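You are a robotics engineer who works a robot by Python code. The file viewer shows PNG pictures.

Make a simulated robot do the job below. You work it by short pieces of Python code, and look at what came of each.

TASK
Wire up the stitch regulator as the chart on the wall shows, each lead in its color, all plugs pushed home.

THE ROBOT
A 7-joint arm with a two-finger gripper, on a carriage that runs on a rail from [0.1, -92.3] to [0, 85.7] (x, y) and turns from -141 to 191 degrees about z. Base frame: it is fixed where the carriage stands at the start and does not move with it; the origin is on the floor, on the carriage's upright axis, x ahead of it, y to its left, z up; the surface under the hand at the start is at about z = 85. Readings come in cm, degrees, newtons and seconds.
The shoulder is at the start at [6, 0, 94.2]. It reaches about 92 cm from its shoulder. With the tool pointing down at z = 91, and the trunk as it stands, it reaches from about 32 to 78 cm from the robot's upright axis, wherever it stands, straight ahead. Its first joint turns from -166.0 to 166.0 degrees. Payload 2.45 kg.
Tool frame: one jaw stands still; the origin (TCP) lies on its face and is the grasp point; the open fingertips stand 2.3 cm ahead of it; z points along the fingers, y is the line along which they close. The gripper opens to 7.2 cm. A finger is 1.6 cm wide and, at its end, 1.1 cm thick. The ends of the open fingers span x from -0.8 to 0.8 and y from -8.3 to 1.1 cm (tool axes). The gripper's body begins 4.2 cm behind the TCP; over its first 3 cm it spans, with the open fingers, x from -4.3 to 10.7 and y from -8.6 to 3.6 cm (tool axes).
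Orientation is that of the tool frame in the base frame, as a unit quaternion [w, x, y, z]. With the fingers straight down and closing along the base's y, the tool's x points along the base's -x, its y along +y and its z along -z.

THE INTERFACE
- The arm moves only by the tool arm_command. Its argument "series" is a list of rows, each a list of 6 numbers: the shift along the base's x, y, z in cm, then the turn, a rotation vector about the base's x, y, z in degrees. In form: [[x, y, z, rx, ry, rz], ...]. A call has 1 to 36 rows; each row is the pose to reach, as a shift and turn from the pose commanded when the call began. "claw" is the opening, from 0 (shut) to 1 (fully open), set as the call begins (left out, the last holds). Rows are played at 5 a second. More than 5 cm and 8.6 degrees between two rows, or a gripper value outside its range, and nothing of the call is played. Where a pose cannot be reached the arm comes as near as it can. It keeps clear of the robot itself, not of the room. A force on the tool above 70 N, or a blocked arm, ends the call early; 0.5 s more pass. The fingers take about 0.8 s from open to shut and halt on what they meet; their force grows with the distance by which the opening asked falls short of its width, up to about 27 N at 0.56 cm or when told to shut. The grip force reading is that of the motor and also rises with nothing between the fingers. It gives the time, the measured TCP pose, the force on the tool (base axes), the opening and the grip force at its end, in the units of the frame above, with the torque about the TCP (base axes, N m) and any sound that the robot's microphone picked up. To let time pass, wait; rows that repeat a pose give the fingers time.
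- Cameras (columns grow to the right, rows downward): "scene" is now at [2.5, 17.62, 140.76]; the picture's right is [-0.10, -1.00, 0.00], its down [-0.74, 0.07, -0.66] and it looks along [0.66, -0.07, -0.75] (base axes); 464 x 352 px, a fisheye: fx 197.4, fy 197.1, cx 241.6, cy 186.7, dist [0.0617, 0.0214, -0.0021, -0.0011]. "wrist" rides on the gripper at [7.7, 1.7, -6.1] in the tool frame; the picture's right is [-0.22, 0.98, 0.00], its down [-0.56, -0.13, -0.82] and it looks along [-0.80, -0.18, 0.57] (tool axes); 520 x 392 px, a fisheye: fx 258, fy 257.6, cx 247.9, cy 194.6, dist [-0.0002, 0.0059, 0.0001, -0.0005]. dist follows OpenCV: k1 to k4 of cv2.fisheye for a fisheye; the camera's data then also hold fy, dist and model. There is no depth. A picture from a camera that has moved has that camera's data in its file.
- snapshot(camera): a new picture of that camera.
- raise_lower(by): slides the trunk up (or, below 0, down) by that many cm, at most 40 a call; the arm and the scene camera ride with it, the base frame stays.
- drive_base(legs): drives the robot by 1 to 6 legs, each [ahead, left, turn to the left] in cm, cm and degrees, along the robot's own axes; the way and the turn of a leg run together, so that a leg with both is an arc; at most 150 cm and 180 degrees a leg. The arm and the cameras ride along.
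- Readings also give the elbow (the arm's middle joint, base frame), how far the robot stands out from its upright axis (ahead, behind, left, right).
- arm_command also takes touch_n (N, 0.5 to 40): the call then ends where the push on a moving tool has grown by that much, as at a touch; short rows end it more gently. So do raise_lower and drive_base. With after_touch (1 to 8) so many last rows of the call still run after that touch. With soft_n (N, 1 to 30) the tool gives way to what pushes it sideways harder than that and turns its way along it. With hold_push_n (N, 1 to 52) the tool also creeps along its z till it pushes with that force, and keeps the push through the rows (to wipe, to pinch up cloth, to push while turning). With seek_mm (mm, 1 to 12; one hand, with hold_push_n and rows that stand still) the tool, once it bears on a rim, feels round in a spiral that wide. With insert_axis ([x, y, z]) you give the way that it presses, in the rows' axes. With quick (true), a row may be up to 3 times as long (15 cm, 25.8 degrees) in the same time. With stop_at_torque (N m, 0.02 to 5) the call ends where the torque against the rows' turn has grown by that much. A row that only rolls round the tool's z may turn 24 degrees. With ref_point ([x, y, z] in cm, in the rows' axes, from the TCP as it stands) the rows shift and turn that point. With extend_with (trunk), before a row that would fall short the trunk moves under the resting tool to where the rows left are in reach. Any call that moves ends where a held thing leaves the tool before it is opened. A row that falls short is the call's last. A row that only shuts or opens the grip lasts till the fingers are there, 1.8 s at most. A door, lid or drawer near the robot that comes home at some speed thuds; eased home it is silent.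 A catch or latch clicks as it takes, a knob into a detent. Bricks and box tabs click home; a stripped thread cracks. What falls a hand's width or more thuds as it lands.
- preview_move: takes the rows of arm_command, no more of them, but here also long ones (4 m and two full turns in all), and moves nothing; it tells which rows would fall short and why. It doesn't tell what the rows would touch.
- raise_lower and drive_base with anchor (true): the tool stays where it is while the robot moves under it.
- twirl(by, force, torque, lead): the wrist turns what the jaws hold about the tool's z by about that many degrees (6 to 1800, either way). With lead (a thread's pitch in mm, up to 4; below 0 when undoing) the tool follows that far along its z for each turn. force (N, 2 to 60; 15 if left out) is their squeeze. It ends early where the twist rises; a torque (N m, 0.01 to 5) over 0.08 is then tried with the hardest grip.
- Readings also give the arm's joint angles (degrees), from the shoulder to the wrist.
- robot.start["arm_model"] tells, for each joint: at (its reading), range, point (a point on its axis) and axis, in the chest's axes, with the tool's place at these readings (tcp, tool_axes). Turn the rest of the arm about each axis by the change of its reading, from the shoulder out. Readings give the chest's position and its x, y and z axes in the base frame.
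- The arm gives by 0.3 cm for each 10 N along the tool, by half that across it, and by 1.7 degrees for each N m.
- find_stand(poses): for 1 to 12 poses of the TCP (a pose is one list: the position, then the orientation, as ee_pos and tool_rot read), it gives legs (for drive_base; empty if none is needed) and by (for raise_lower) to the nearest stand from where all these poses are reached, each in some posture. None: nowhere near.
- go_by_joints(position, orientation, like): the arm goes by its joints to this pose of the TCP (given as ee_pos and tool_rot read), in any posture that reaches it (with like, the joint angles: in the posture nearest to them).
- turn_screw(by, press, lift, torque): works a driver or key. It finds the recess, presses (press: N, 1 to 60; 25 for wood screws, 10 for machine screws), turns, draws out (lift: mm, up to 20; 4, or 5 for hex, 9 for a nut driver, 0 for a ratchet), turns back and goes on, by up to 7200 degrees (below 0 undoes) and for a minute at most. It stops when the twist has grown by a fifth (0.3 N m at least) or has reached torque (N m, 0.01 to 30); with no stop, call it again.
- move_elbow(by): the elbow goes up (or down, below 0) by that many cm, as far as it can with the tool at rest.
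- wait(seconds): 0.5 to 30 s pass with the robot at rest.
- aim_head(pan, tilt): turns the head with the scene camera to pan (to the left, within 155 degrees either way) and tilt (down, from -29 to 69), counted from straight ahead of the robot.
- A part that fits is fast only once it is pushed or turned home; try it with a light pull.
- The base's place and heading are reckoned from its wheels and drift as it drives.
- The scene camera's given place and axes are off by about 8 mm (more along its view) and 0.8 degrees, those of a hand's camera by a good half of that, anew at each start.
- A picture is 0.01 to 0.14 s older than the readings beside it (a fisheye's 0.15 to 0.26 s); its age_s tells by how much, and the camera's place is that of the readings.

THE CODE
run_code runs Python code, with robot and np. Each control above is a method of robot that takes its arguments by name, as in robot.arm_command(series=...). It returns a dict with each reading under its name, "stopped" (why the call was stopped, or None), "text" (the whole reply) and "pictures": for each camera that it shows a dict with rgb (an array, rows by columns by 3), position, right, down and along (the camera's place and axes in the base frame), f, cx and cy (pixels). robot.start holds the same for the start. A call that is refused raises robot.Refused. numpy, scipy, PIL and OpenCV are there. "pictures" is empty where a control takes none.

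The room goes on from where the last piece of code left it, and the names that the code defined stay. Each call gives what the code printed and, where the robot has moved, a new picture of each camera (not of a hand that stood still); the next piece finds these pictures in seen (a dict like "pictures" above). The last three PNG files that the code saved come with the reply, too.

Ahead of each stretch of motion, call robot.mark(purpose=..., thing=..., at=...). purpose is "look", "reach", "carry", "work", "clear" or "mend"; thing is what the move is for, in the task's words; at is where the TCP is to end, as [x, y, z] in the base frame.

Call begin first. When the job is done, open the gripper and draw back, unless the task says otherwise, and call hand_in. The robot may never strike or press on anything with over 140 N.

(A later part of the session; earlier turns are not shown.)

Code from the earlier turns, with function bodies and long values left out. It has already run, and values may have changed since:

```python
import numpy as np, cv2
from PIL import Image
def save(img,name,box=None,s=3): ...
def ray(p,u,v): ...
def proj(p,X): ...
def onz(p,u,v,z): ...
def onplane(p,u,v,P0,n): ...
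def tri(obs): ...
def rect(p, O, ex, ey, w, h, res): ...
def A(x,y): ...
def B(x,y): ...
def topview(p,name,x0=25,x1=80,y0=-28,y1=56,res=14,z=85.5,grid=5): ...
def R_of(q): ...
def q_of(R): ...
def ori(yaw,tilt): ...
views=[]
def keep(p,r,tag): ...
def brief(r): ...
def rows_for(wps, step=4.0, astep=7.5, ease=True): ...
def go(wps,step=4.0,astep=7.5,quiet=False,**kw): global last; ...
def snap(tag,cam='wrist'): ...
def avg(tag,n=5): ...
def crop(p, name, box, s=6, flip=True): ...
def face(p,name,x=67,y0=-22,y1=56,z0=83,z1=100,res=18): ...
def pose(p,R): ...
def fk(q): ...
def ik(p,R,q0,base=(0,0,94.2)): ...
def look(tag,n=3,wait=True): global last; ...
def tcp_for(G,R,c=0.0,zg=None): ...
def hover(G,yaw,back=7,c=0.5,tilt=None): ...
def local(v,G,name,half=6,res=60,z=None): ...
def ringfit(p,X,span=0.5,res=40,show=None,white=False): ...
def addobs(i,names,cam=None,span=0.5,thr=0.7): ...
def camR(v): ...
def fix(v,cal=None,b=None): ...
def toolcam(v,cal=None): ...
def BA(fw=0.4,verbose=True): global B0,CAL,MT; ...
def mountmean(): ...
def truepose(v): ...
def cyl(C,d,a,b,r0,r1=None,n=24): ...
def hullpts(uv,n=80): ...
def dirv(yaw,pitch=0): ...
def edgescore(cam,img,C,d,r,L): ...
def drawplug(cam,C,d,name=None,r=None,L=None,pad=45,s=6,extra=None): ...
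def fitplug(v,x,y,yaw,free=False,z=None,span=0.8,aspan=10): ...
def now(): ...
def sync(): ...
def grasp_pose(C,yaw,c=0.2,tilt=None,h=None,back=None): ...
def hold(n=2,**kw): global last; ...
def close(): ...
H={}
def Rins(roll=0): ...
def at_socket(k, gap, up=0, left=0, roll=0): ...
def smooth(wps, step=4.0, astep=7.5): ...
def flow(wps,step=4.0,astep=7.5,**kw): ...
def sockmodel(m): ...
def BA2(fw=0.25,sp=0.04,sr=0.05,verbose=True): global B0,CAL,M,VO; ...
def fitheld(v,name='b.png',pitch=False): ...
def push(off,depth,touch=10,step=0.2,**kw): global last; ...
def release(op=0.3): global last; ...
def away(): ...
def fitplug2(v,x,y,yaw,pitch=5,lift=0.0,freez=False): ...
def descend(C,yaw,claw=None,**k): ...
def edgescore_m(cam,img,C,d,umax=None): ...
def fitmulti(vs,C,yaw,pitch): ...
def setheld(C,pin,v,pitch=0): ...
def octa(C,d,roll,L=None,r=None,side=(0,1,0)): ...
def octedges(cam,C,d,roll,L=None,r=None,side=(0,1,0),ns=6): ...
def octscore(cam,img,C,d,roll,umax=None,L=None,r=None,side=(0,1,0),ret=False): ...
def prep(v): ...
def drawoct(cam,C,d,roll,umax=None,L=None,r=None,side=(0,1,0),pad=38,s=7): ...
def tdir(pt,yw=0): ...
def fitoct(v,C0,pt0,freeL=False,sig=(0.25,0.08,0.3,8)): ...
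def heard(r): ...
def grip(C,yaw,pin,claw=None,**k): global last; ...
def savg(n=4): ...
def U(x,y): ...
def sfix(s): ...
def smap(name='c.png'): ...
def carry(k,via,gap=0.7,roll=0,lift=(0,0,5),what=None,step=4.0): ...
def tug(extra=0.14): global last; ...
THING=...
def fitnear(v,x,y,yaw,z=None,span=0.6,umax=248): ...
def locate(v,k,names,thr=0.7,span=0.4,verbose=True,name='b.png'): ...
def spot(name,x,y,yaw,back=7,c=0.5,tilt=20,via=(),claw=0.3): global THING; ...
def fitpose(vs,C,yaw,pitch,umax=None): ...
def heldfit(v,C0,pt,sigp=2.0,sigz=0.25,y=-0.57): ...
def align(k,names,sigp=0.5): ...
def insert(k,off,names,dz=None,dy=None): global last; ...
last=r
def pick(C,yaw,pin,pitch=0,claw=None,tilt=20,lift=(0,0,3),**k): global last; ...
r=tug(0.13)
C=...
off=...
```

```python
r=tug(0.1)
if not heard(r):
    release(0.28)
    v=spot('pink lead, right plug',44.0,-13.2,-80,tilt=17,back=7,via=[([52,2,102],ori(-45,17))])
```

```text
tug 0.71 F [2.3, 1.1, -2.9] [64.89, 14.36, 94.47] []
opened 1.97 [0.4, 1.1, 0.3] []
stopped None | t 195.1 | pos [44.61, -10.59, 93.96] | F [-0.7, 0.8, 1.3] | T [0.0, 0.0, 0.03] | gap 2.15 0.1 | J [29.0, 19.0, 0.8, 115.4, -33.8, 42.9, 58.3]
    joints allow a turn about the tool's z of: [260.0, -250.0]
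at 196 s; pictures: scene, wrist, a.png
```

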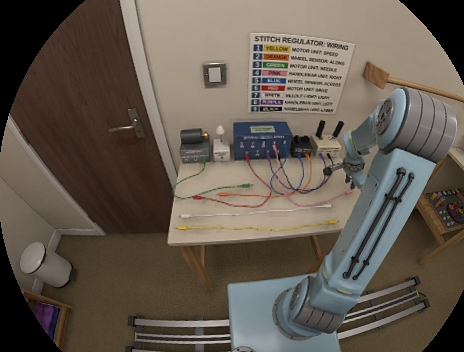

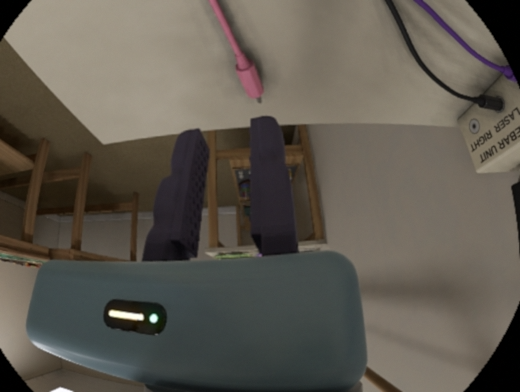

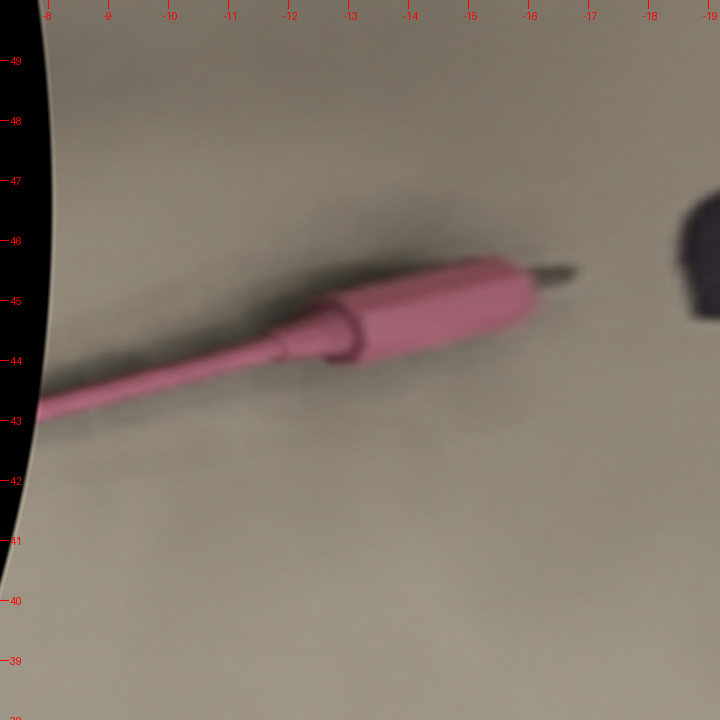

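```python
C,yaw,im=fitplug(v,44.85,-14.1,-76,span=0.4,aspan=0)
if pick(C,yaw,1.4,tilt=17,h=2.48,c=0.25):
    if carry('RIGHT',[([53,-15,99],ori(-25,17))],lift=(0.5,1.5,6)):
        off=align('RIGHT',['LASER','LEFT'],sigp=0.5); smap()
```

```text
plug [ 44.8  -14.07  85.71] yaw -76.4 r 0.61 L 2.75 score 10.2
stopped None | t 197.0 | pos [45.67, -12.95, 87.96] | F [0.2, 1.3, 0.4] | T [-0.01, 0.02, 0.01] | gap 2.15 0.1 | J [30.1, 26.8, -0.7, 115.5, -33.9, 33.0, 59.0]
    joints allow a turn about the tool's z of: [260.0, -250.0]
closed 1.11 26.8 [0.1, -0.4, 0.8]
held [-0.37 -0.55  2.51] [-0.958  0.     0.287]
stopped None | t 201.2 | pos [62.4, -16.9, 89.31] | F [0.4, 0.4, 0.1] | T [0.03, -0.03, -0.01] | gap 1.11 26.4 | J [48.3, 46.6, 28.8, 78.7, -30.6, 51.8, -33.0]
    joints allow a turn about the tool's z of: [310.0, -150.0]
held C [-0.3  -0.58  2.57] shift [-0.01 -0.09] pitch 16.8 roll -6.7 score 5.39
   LASER 0.48 [ 0.   -0.15  0.37]
   LEFT 0.51 [ 0.   -0.4  -0.02]
shift [0. 0. 0.] res None tip->socket [0.78 0.15 0.03] axis [ 1.    -0.002  0.007]
at 202 s; pictures: scene, wrist, a.png, b.png, c.png
```

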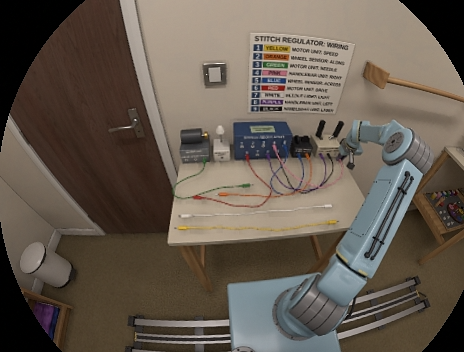

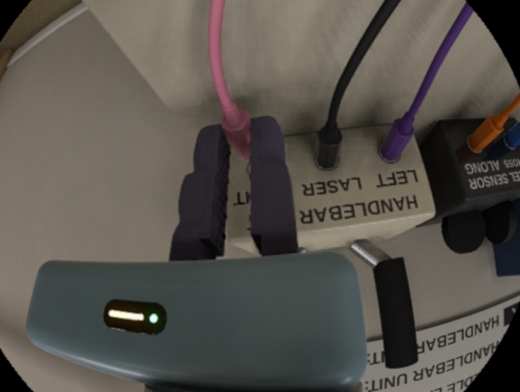

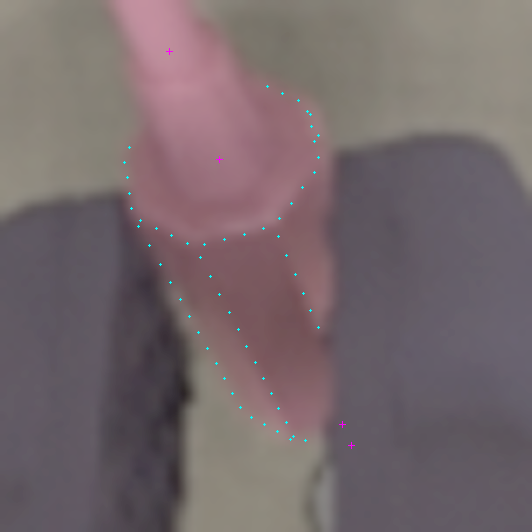

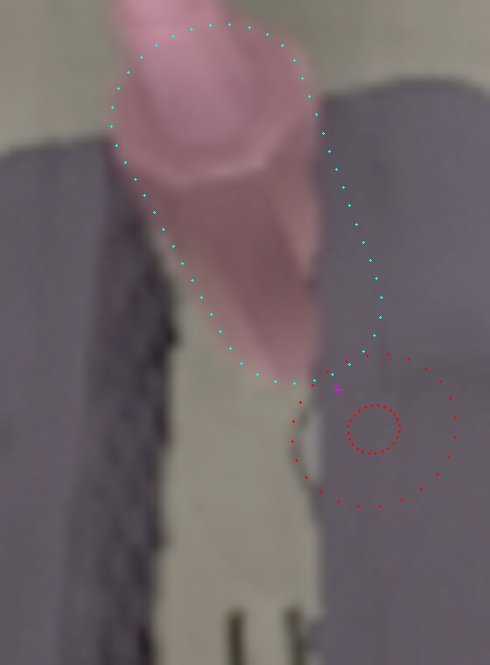

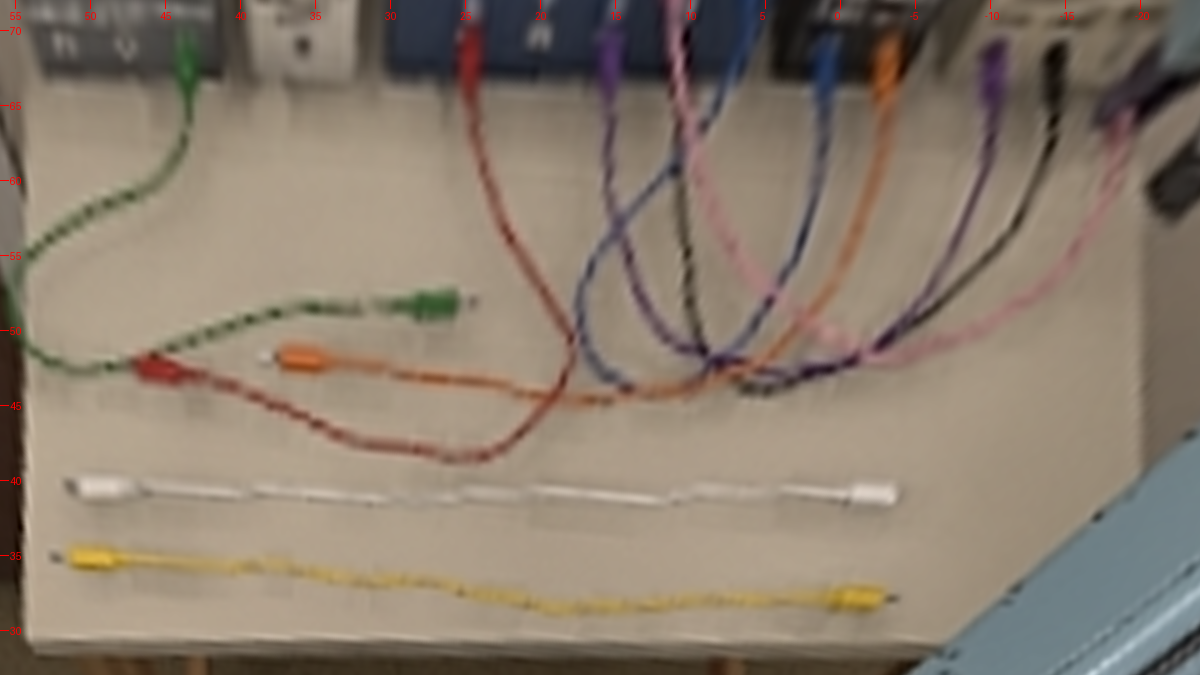

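```python
ok,o=insert('RIGHT',off,[],dy=0.17,dz=0.11)
```

```text
stopped None | t 203.2 | pos [63.68, -16.62, 89.46] | F [-0.6, -0.2, 0.4] | T [0.0, -0.04, -0.04] | gap 1.11 27.0 | J [46.9, 47.7, 28.4, 76.0, -31.0, 53.3, -33.0]
    joints allow a turn about the tool's z of: [280.0, -150.0]
stopped None | t 204.5 | pos [64.9, -16.76, 89.38] | F [-13.8, 4.1, 0.6] | T [0.07, 0.32, 0.03] | gap 1.11 26.7 | J [45.2, 49.5, 27.7, 72.1, -31.7, 56.6, -33.9]
    joints allow a turn about the tool's z of: [280.0, -150.0]
    heard: snap
mean F [-13.16, 3.45, 0.89] []
shift [0. 0. 0.] res None tip->socket [-1.36 -0.16  0.05] axis [ 1.    -0.004 -0.008]
at 205 s; pictures: scene, wrist, b.png
```

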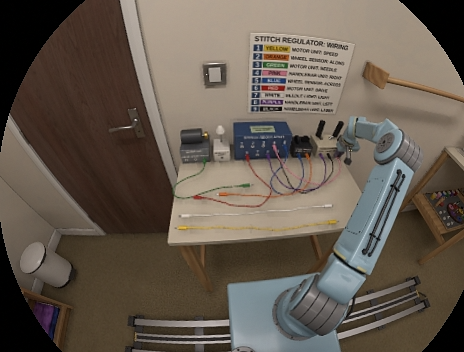

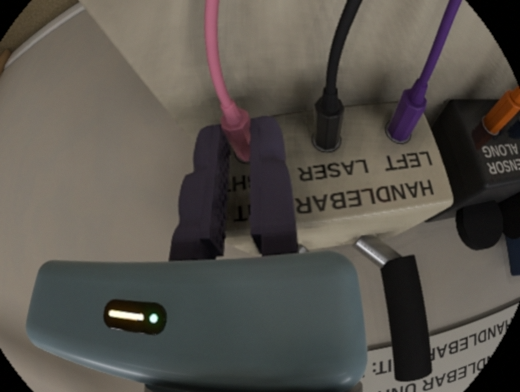

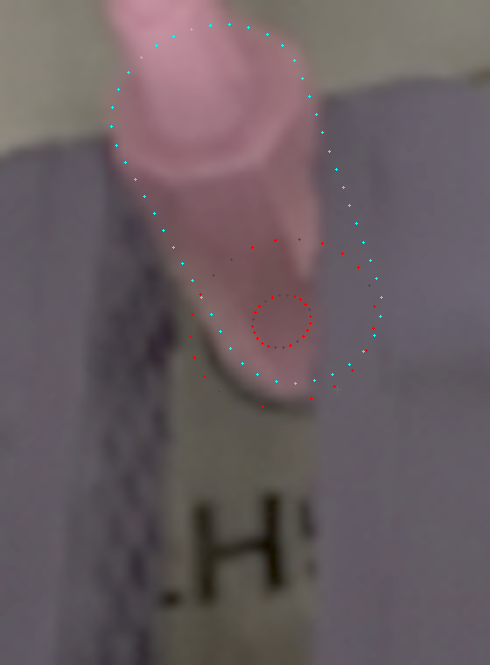

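```python
s=savg(); Image.fromarray(rect(sfix(s),[82,28,136],[0,-1,0],[0,0,-1],52,38,18)).save('c.png')
r=tug(0.1)
if not heard(r):
    release(0.28)
    v=spot('white lead, right plug',39.0,-2.1,-90,tilt=22,back=6,via=[([50,-9,100],ori(-45,20))])
    C,yaw,im=fitplug(v,39.0,-2.1,-90,span=0.6,aspan=7); Image.fromarray(im).save('b.png')
```

```text
tug 0.56 F [3.5, -0.5, 0.7] [64.87, -16.74, 89.37] []
opened 2.04 [-0.1, 1.1, 0.3] []
stopped None | t 209.3 | pos [40.19, 0.57, 93.21] | F [-0.7, 0.2, -0.6] | T [-0.01, 0.02, 0.0] | gap 2.12 0.1 | J [11.1, 11.6, -1.1, 130.4, -48.0, 45.2, 94.7]
    joints allow a turn about the tool's z of: [80.0, -270.0]
plug [39.16 -2.17 85.71] yaw -94.1 r 0.61 L 2.75 score 12.9
at 210 s; pictures: scene, wrist, c.png, a.png, b.png
```

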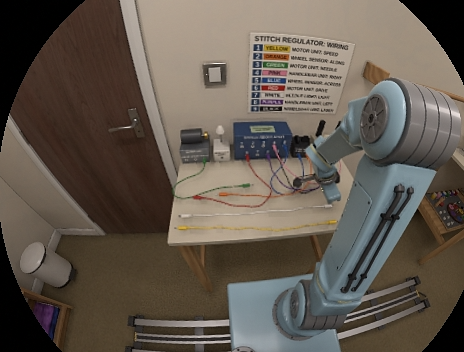

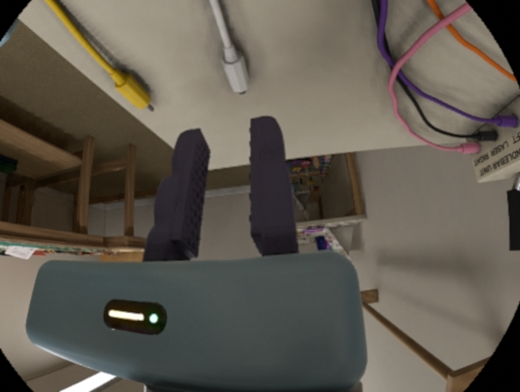

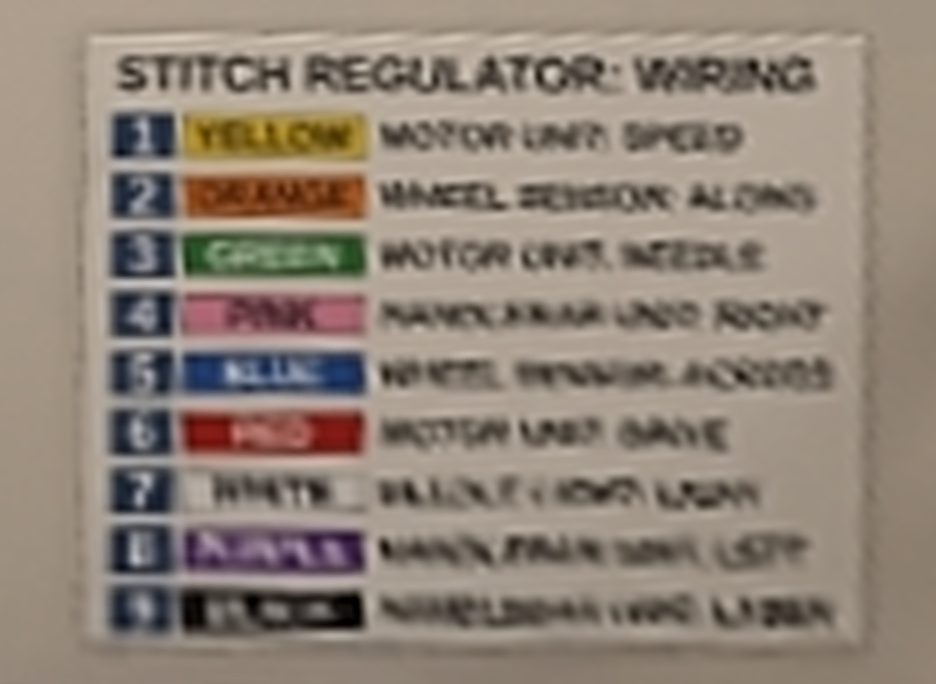

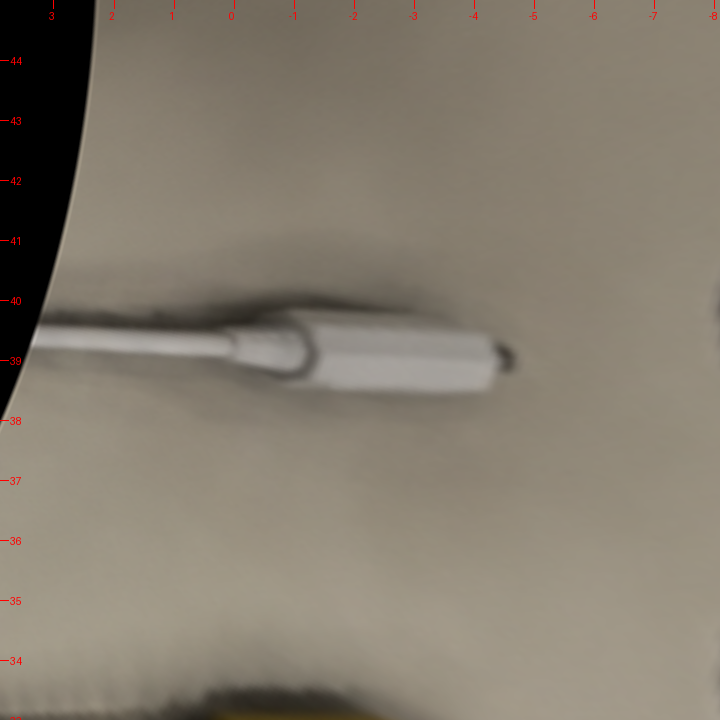

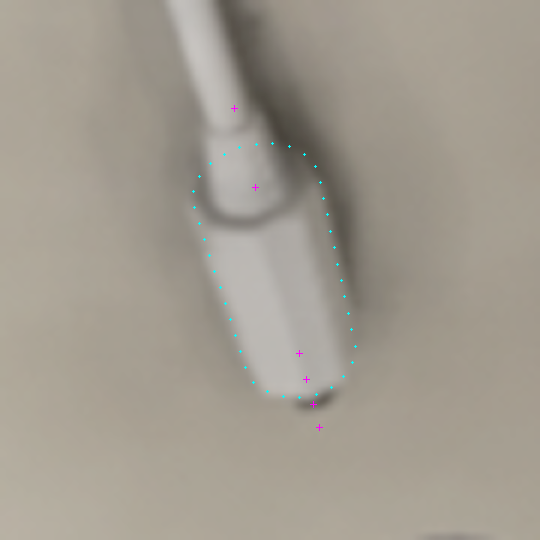

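```python
def pick(C,yaw,pin,pitch=0,claw=None,tilt=20,**k):
    global last
    sync(); p,R=grasp_pose(C,yaw,tilt=tilt,**k); z=R.apply([0,0,1])
    robot.mark(purpose='reach',thing=THING,at=list(map(float,p)))
    kw={} if claw is None else {'claw':claw}
    r=go([(p-3*z,R),(p-1.2*z,R),(p-0.4*z,R),(p-0.1*z,R),(p,R)],step=2.5,**kw)
    if r['stopped'] or r['wrist_force'][2]>6.5: print('CHECK: force on the way down'); return False
    e=p[2]-(now()[0][2]+r['ee_pos'][2])/2; dz=float(max(e,-0.4)) if (e<-0.14 and r['wrist_force'][2]<1.5) else 0.0
    r=robot.arm_command(series=[[0,0,dz,0,0,0]],claw=0.0); last=r; print('closed',r['finger_gap'],r['grasp_force'],r['wrist_force'],'dz',round(dz,2))
    vv=dict(robot.snapshot(camera='wrist')['pictures']['wrist']); setheld(C,pin,vv,pitch); sync()
    return 1.08<r['finger_gap']<1.25
if pick(np.array([39.1,-2.3,85.7]),-92.5,1.0,tilt=22,h=2.5,c=0.25,back=0.5):
    if carry('7',[([47,8,100],ori(-50,22)),([55,18,98],ori(-8,22))],lift=(0.5,2,6)):
        off=align('7',['1','2','3','LIGHT'],sigp=0.5); smap()
```

```text
stopped None | t 211.2 | pos [40.06, -0.87, 87.58] | F [0.9, 0.3, 0.7] | T [0.02, -0.01, -0.02] | gap 2.12 0.1 | J [13.1, 19.0, -1.9, 133.0, -52.7, 35.7, 107.3]
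    joints allow a turn about the tool's z of: [250.0, -290.0]
closed 1.11 27.0 [0.5, 0.2, -0.3] dz 0.0
held [-0.72 -0.55  2.44] [-0.928  0.     0.372]
stopped None | t 215.9 | pos [62.76, 20.83, 89.63] | F [-0.1, -0.6, 0.1] | T [-0.01, 0.0, 0.0] | gap 1.11 26.3 | J [8.2, 33.3, 21.1, 103.1, -40.4, 31.4, 26.5]
    joints allow a turn about the tool's z of: [250.0, -210.0]
held C [-0.89 -0.56  2.28] shift [0.01 0.23] pitch 22.0 roll 15.2 score 7.8
   1 0.96 [0.   0.07 0.  ]
   2 0.6 [ 0.    0.1  -0.03]
   3 0.24 [0.   0.08 0.03]
   LIGHT 0.94 [ 0.    0.1  -0.03]
shift [-0.06  0.04 -0.  ] res 0.07 tip->socket [ 0.53  0.04 -0.05] axis [ 1.    -0.003 -0.005]
at 216 s; pictures: scene, wrist, a.png, b.png, c.png
```

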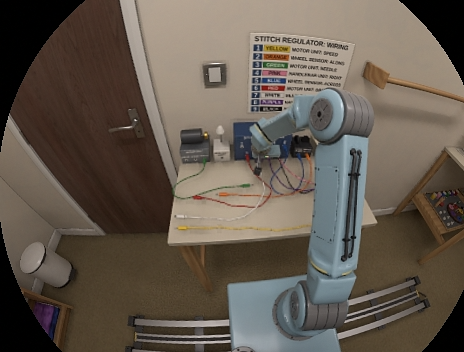

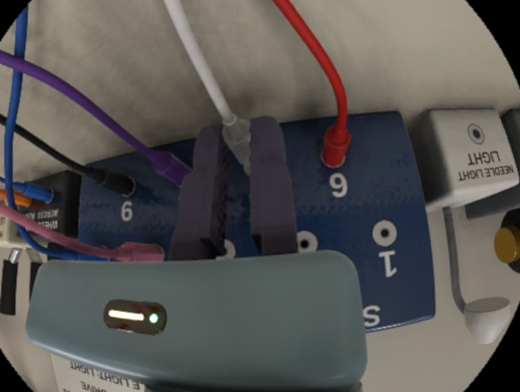

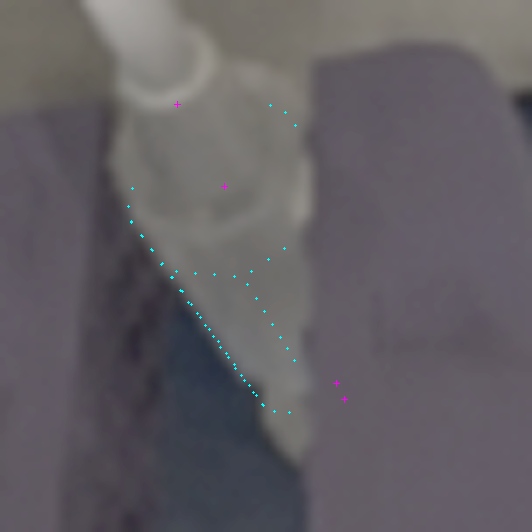

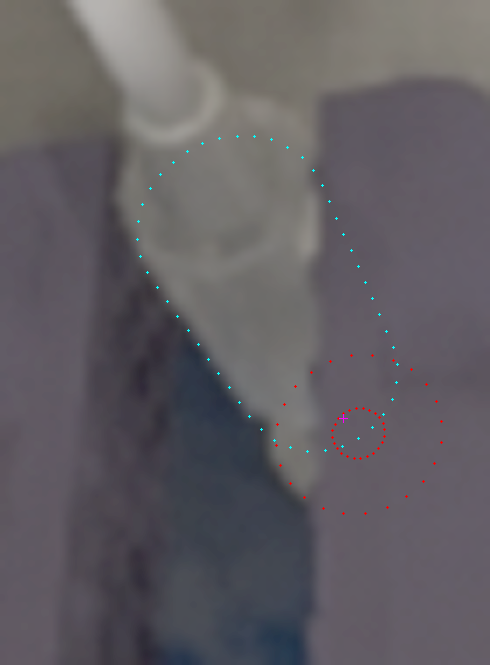

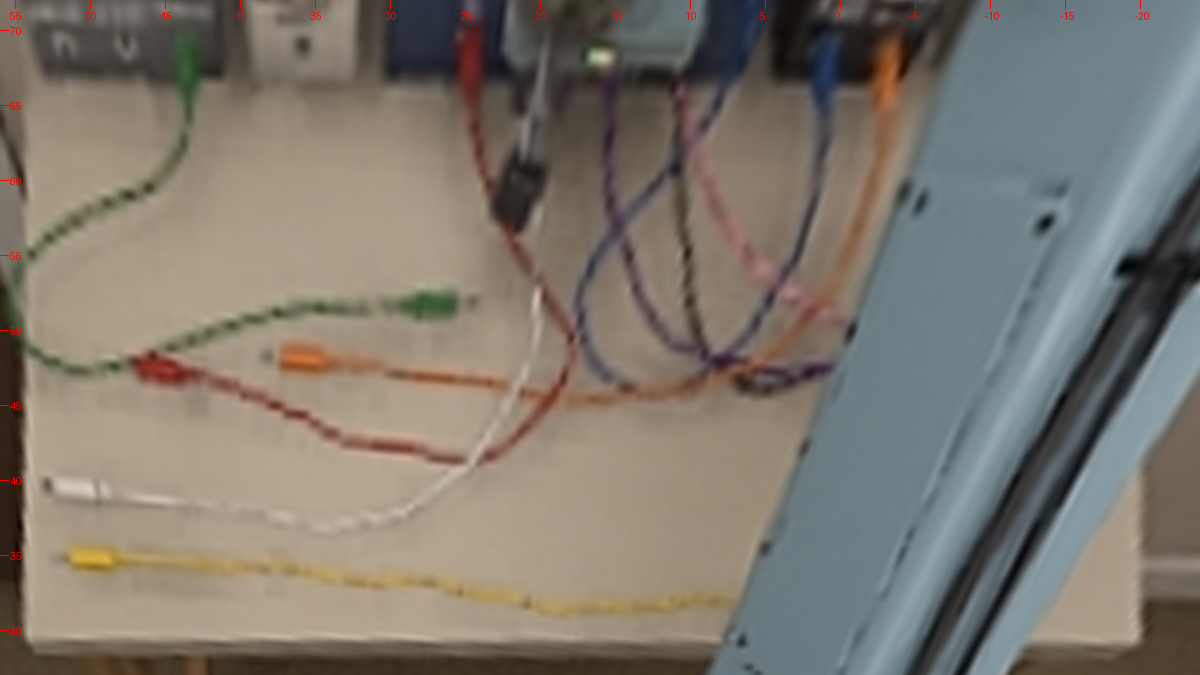

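```python
H.update(C=np.array([-0.70,-0.585,2.46]),d=tdir(22))
off=locate(views[-1],'7',['1','2','LIGHT'],thr=0.55,verbose=False)
```

```text
shift [ 0.    0.09 -0.02] res 0.48 tip->socket [0.7  0.1  0.16] axis [ 1.    -0.003 -0.004]
at 216 s; pictures: b.png
```

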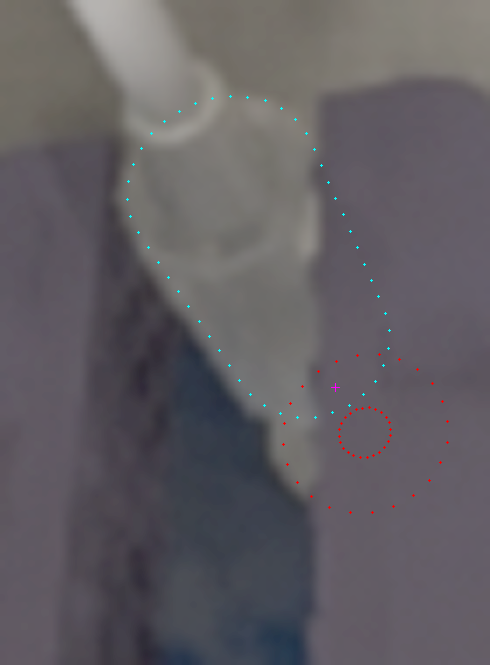

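```python
ok,o=insert('7',off,['1','LIGHT'],dy=0.05,dz=0.14)
```

```text
stopped None | t 217.5 | pos [63.52, 20.93, 89.81] | F [-1.3, -0.1, -1.1] | T [0.0, 0.12, 0.0] | gap 1.11 26.7 | J [8.2, 34.4, 21.4, 100.7, -40.3, 33.2, 25.1]
    joints allow a turn about the tool's z of: [250.0, -210.0]
stopped None | t 218.5 | pos [64.37, 21.09, 89.79] | F [-10.4, 2.8, -2.0] | T [0.06, 0.26, 0.02] | gap 1.11 26.5 | J [8.6, 35.6, 22.0, 98.5, -40.0, 35.0, 23.3]
    joints allow a turn about the tool's z of: [250.0, -210.0]
    heard: snap
mean F [-10.81, 2.82, -1.78] []
shift [0.07 0.01 0.08] res 0.04 tip->socket [-1.12  0.03  0.08] axis [ 1.    -0.002 -0.016]
at 219 s; pictures: scene, wrist, b.png
```

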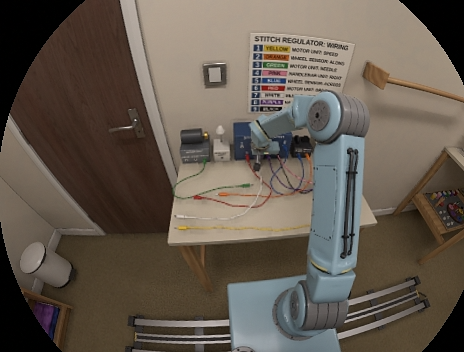

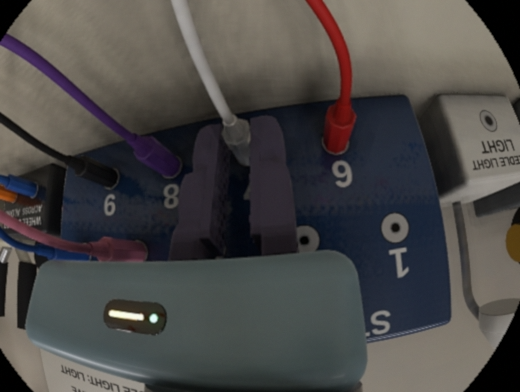

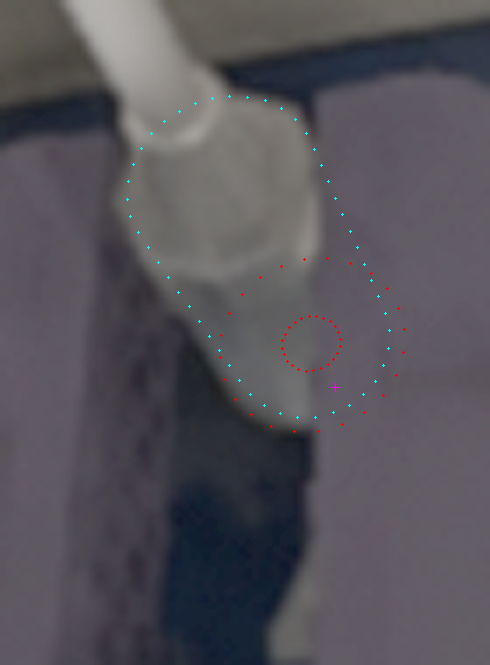

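```python
r=tug(0.12)
if not heard(r):
    release(0.28)
    v=spot('orange lead, left plug',48.2,35.8,86,tilt=15,back=6,via=[([53,27,99],ori(40,17))],claw=0.28)
    C,yaw,im=fitplug(v,48.2,35.8,86,span=0.8,aspan=7); Image.fromarray(im).save('b.png')
```

```text
tug 0.5 F [1.9, 1.6, -3.2] [64.35, 21.09, 89.76] []
opened 2.04 [-0.5, 1.5, -0.2] []
stopped None | t 223.7 | pos [47.08, 33.59, 93.53] | F [-0.3, 0.3, 0.6] | T [0.04, 0.05, -0.02] | gap 2.04 0.1 | J [26.1, 32.0, 61.2, 114.9, -36.0, 48.6, -53.0]
    joints allow a turn about the tool's z of: [360.0, -140.0]
plug [47.96 35.96 85.71] yaw 86.3 r 0.61 L 2.75 score 16.5
at 224 s; pictures: scene, wrist, a.png, b.png
```

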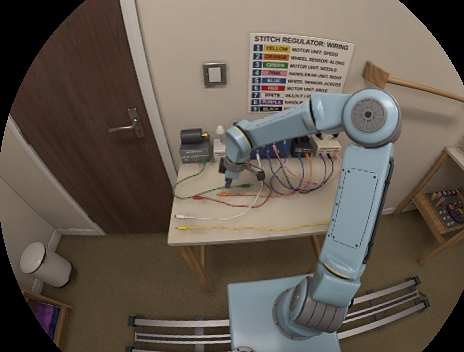

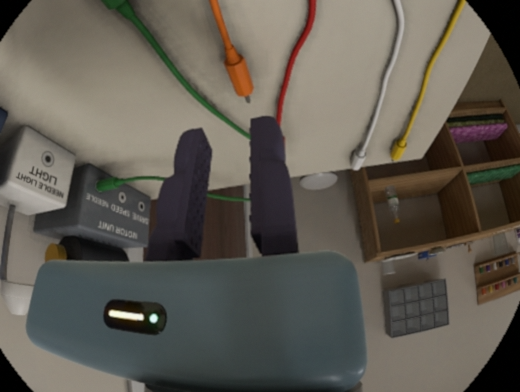

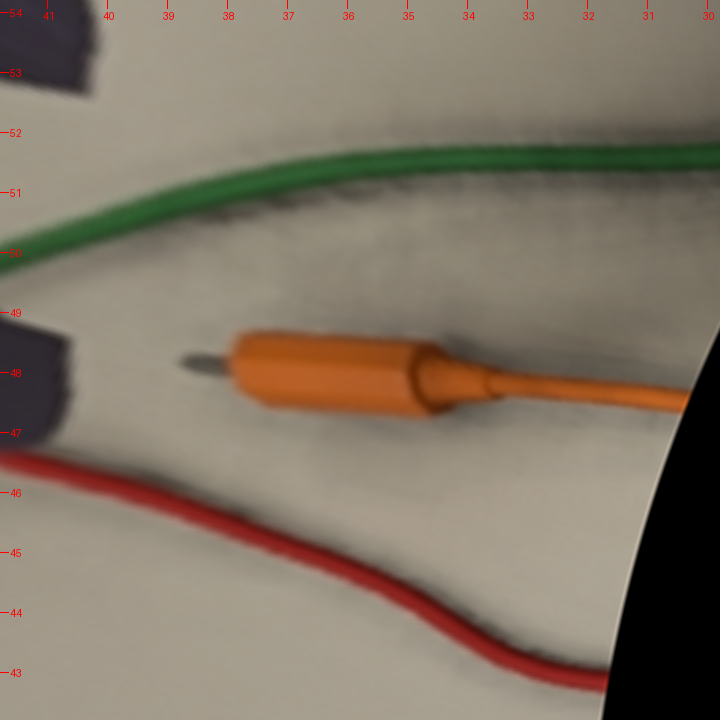

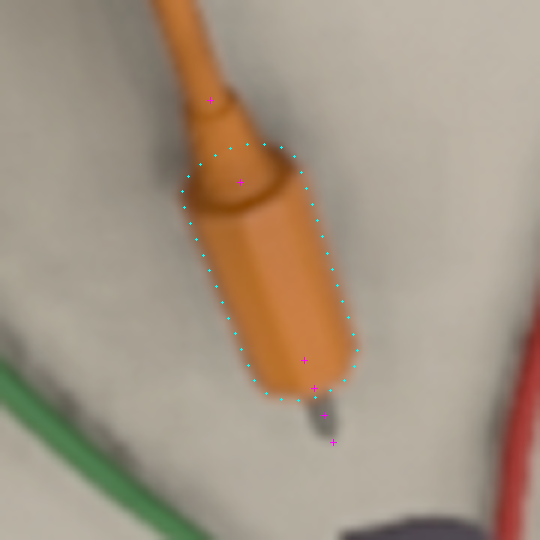

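```python
if pick(C,yaw,1.4,tilt=15,h=2.48,c=0.25):
    if carry('2',[([52,25,97],ori(35,15))],lift=(0,-3,5),step=3.5):
        off=align('2',['1','3','LIGHT'],sigp=0.5); smap()
```

```text
stopped None | t 225.6 | pos [47.22, 35.08, 87.58] | F [1.5, 0.2, 4.8] | T [0.01, -0.07, -0.01] | gap 2.11 1.5 | J [18.4, 37.2, 53.3, 117.2, -39.8, 39.2, -45.5]
    joints allow a turn about the tool's z of: [360.0, -140.0]
closed 1.14 27.0 [2.1, -0.4, 6.4] dz 0.0
held [-0.46 -0.55  1.99] [-0.965  0.     0.261]
stopped None | t 230.1 | pos [62.58, 23.33, 94.16] | F [0.2, 0.0, -1.0] | T [-0.01, 0.02, 0.01] | gap 1.14 27.3 | J [9.5, 32.9, 27.4, 94.7, -39.1, 50.0, 16.1]
    joints allow a turn about the tool's z of: [280.0, -200.0]
held C [-0.39 -0.58  2.05] shift [-0.01 -0.1 ] pitch 15.1 roll -13.6 score 7.09
   1 0.97 [ 0.    0.02 -0.03]
   3 0.6 [ 0.   -0.05 -0.07]
   LIGHT 0.95 [0. 0. 0.]
shift [ 0.03  0.02 -0.04] res 0.15 tip->socket [ 0.84 -0.11  0.15] axis [1.    0.008 0.004]
at 231 s; pictures: scene, wrist, a.png, b.png, c.png
```

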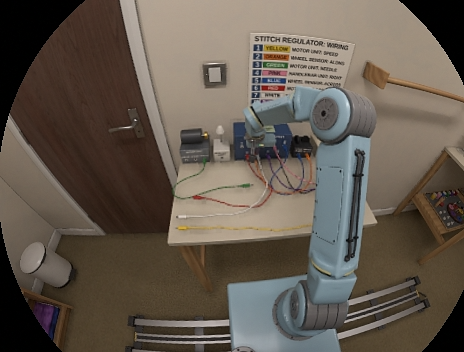

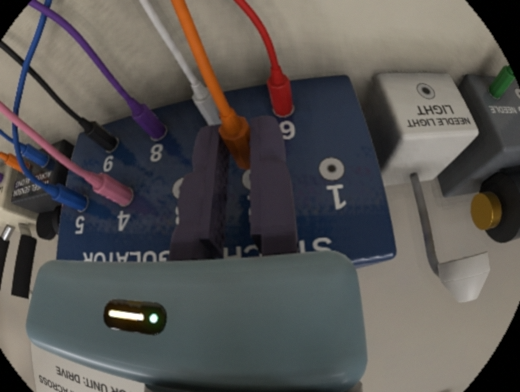

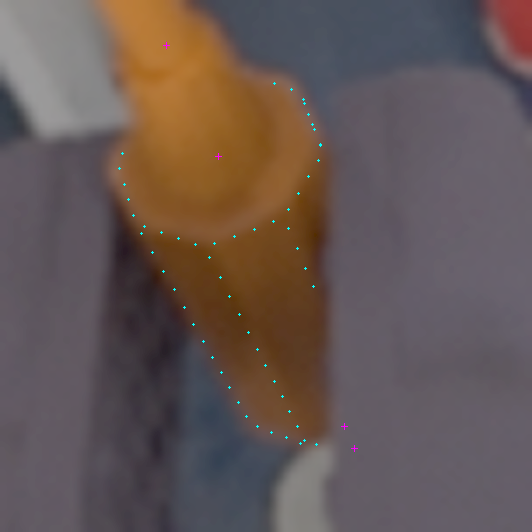

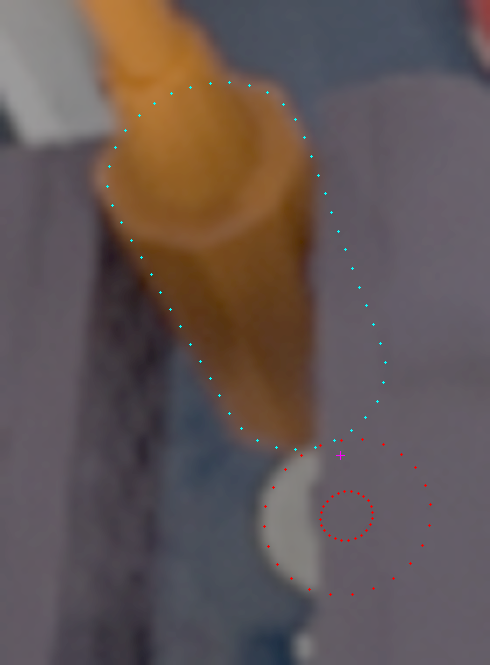

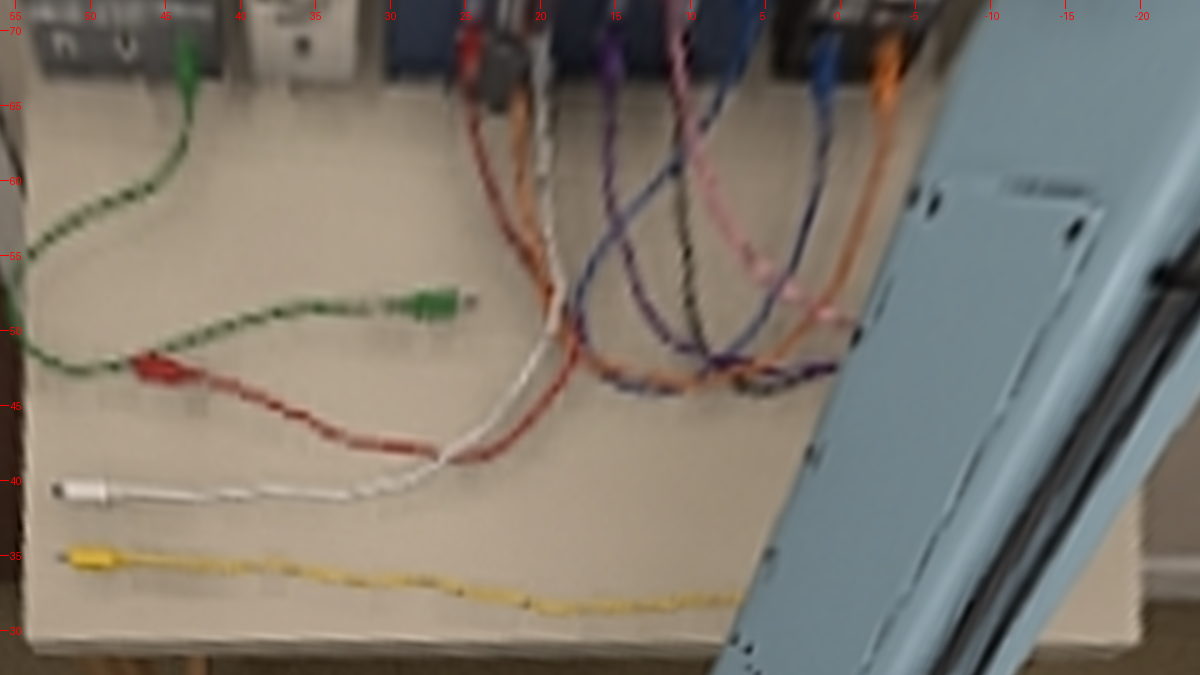

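```python
ok,o=insert('2',off,['1','3','LIGHT'],dy=-0.11,dz=0.13)
```

```text
stopped None | t 232.3 | pos [63.99, 23.32, 94.27] | F [-4.0, -0.4, 1.0] | T [-0.06, 0.03, -0.05] | gap 1.14 26.6 | J [9.4, 34.5, 27.3, 91.4, -39.1, 52.0, 14.4]
    joints allow a turn about the tool's z of: [280.0, -200.0]
stopped None | t 233.5 | pos [65.0, 23.4, 94.31] | F [-17.8, -1.3, 0.6] | T [-0.01, 0.28, -0.09] | gap 1.14 27.4 | J [8.7, 36.2, 26.9, 88.2, -39.5, 54.6, 12.9]
    joints allow a turn about the tool's z of: [280.0, -200.0]
    heard: snap
mean F [-17.09, -1.1, 0.46] []
shift [-0.01 -0.12  0.06] res 0.35 tip->socket [-1.51 -0.    0.08] axis [ 1.    -0.    -0.013]
at 234 s; pictures: scene, wrist, b.png
```

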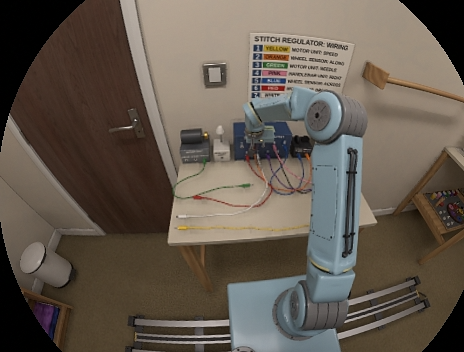

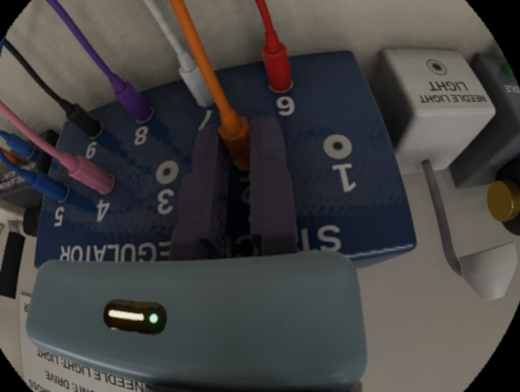

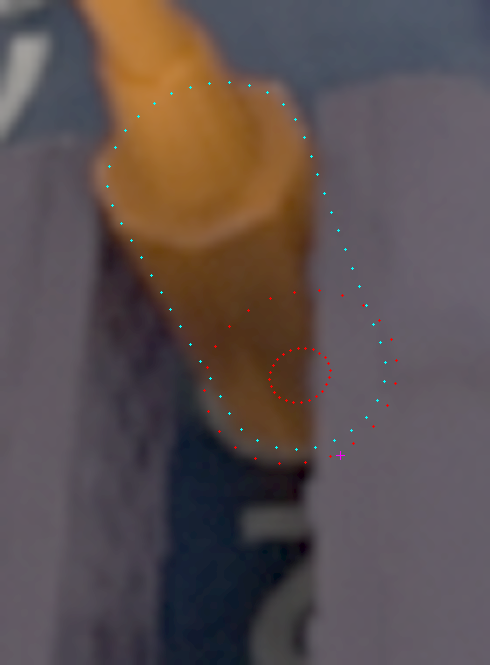

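```python
r=tug(0.12)
if not heard(r):
    release(0.28)
    v=spot('green lead, right plug',51.7,27.0,-88,tilt=15,back=6.5,via=[([55,26,101],ori(-45,15))],claw=0.3)
    C,yaw,im=fitplug(v,51.7,27.0,-88,span=0.8,aspan=7); Image.fromarray(im).save('b.png')
```

```text
tug 0.72 F [3.7, -0.6, -0.5] [64.97, 23.39, 94.28] []
opened 2.05 [1.0, 1.3, 0.0] []
stopped None | t 238.2 | pos [52.86, 28.98, 93.93] | F [0.3, 0.7, -0.3] | T [0.0, 0.0, -0.02] | gap 2.14 0.1 | J [-16.1, 28.0, 7.9, 99.9, -40.0, 69.8, 104.0]
    joints allow a turn about the tool's z of: [200.0, -290.0]
plug [51.56 26.75 85.71] yaw -88.3 r 0.61 L 2.75 score 13.3
at 239 s; pictures: scene, wrist, a.png, b.png
```

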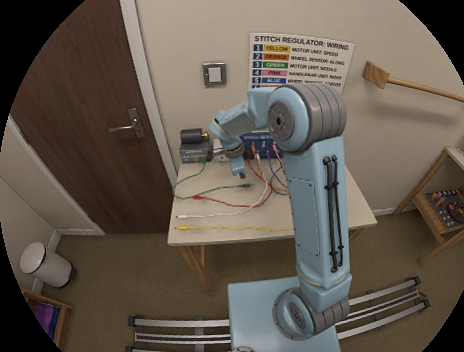

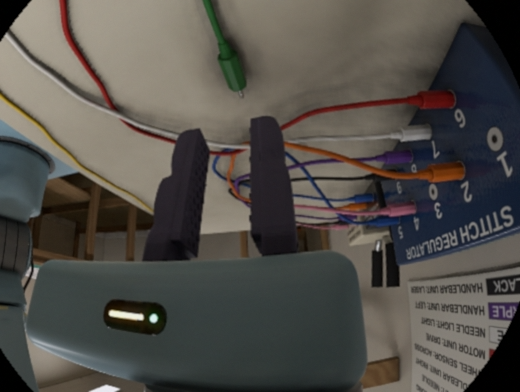

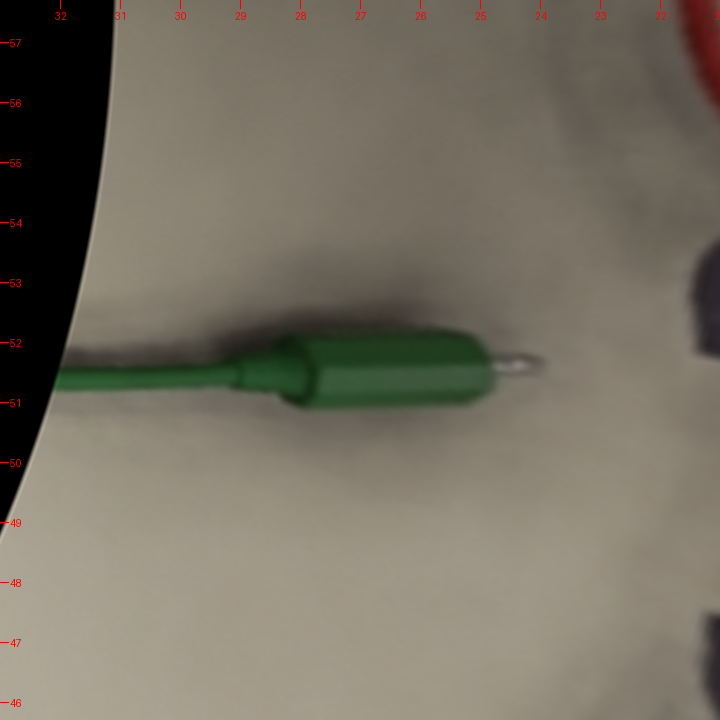

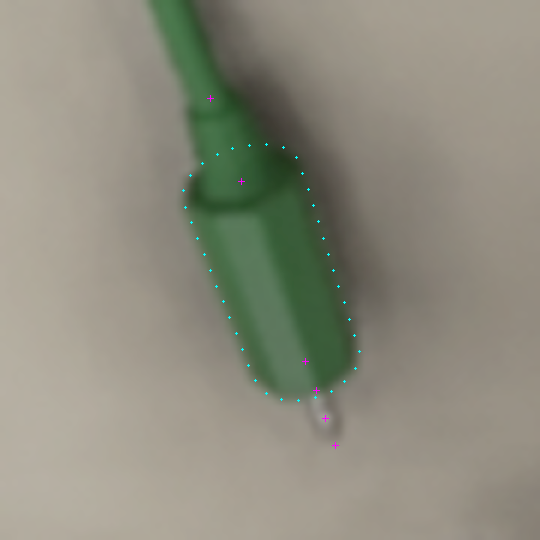

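```python
if pick(C,yaw,1.4,tilt=15,h=2.5,c=0.25):
    if carry('3',[([53,20,101],ori(-30,15))],lift=(0,0,8),step=3.5):
        off=align('3',['1','LIGHT'],sigp=0.5); smap()
```

```text
stopped None | t 240.1 | pos [52.63, 27.62, 87.45] | F [-0.8, -0.4, 0.4] | T [0.01, 0.02, 0.03] | gap 2.14 0.1 | J [-15.7, 32.7, 6.5, 104.8, -38.6, 58.8, 110.0]
    joints allow a turn about the tool's z of: [200.0, -300.0]
closed 1.15 27.0 [0.7, -0.3, 2.9] dz 0.0
held [-0.47 -0.55  2.06] [-0.966  0.     0.258]
stopped None | t 244.4 | pos [62.27, 18.65, 94.21] | F [-0.1, -0.9, -0.4] | T [-0.03, -0.03, -0.04] | gap 1.15 26.5 | J [12.6, 31.5, 24.1, 96.2, -34.5, 48.1, 9.4]
    joints allow a turn about the tool's z of: [290.0, -200.0]
held C [-0.43 -0.59  2.1 ] shift [-0.02 -0.06] pitch 15.3 roll 9.5 score 5.57
   1 0.97 [ 0.   -0.05 -0.03]
   LIGHT 0.97 [ 0.   -0.1   0.02]
shift [ 0.07 -0.01 -0.06] res 0.14 tip->socket [1.06 0.19 0.23] axis [ 1.    -0.007 -0.005]
at 245 s; pictures: scene, wrist, a.png, b.png, c.png
```

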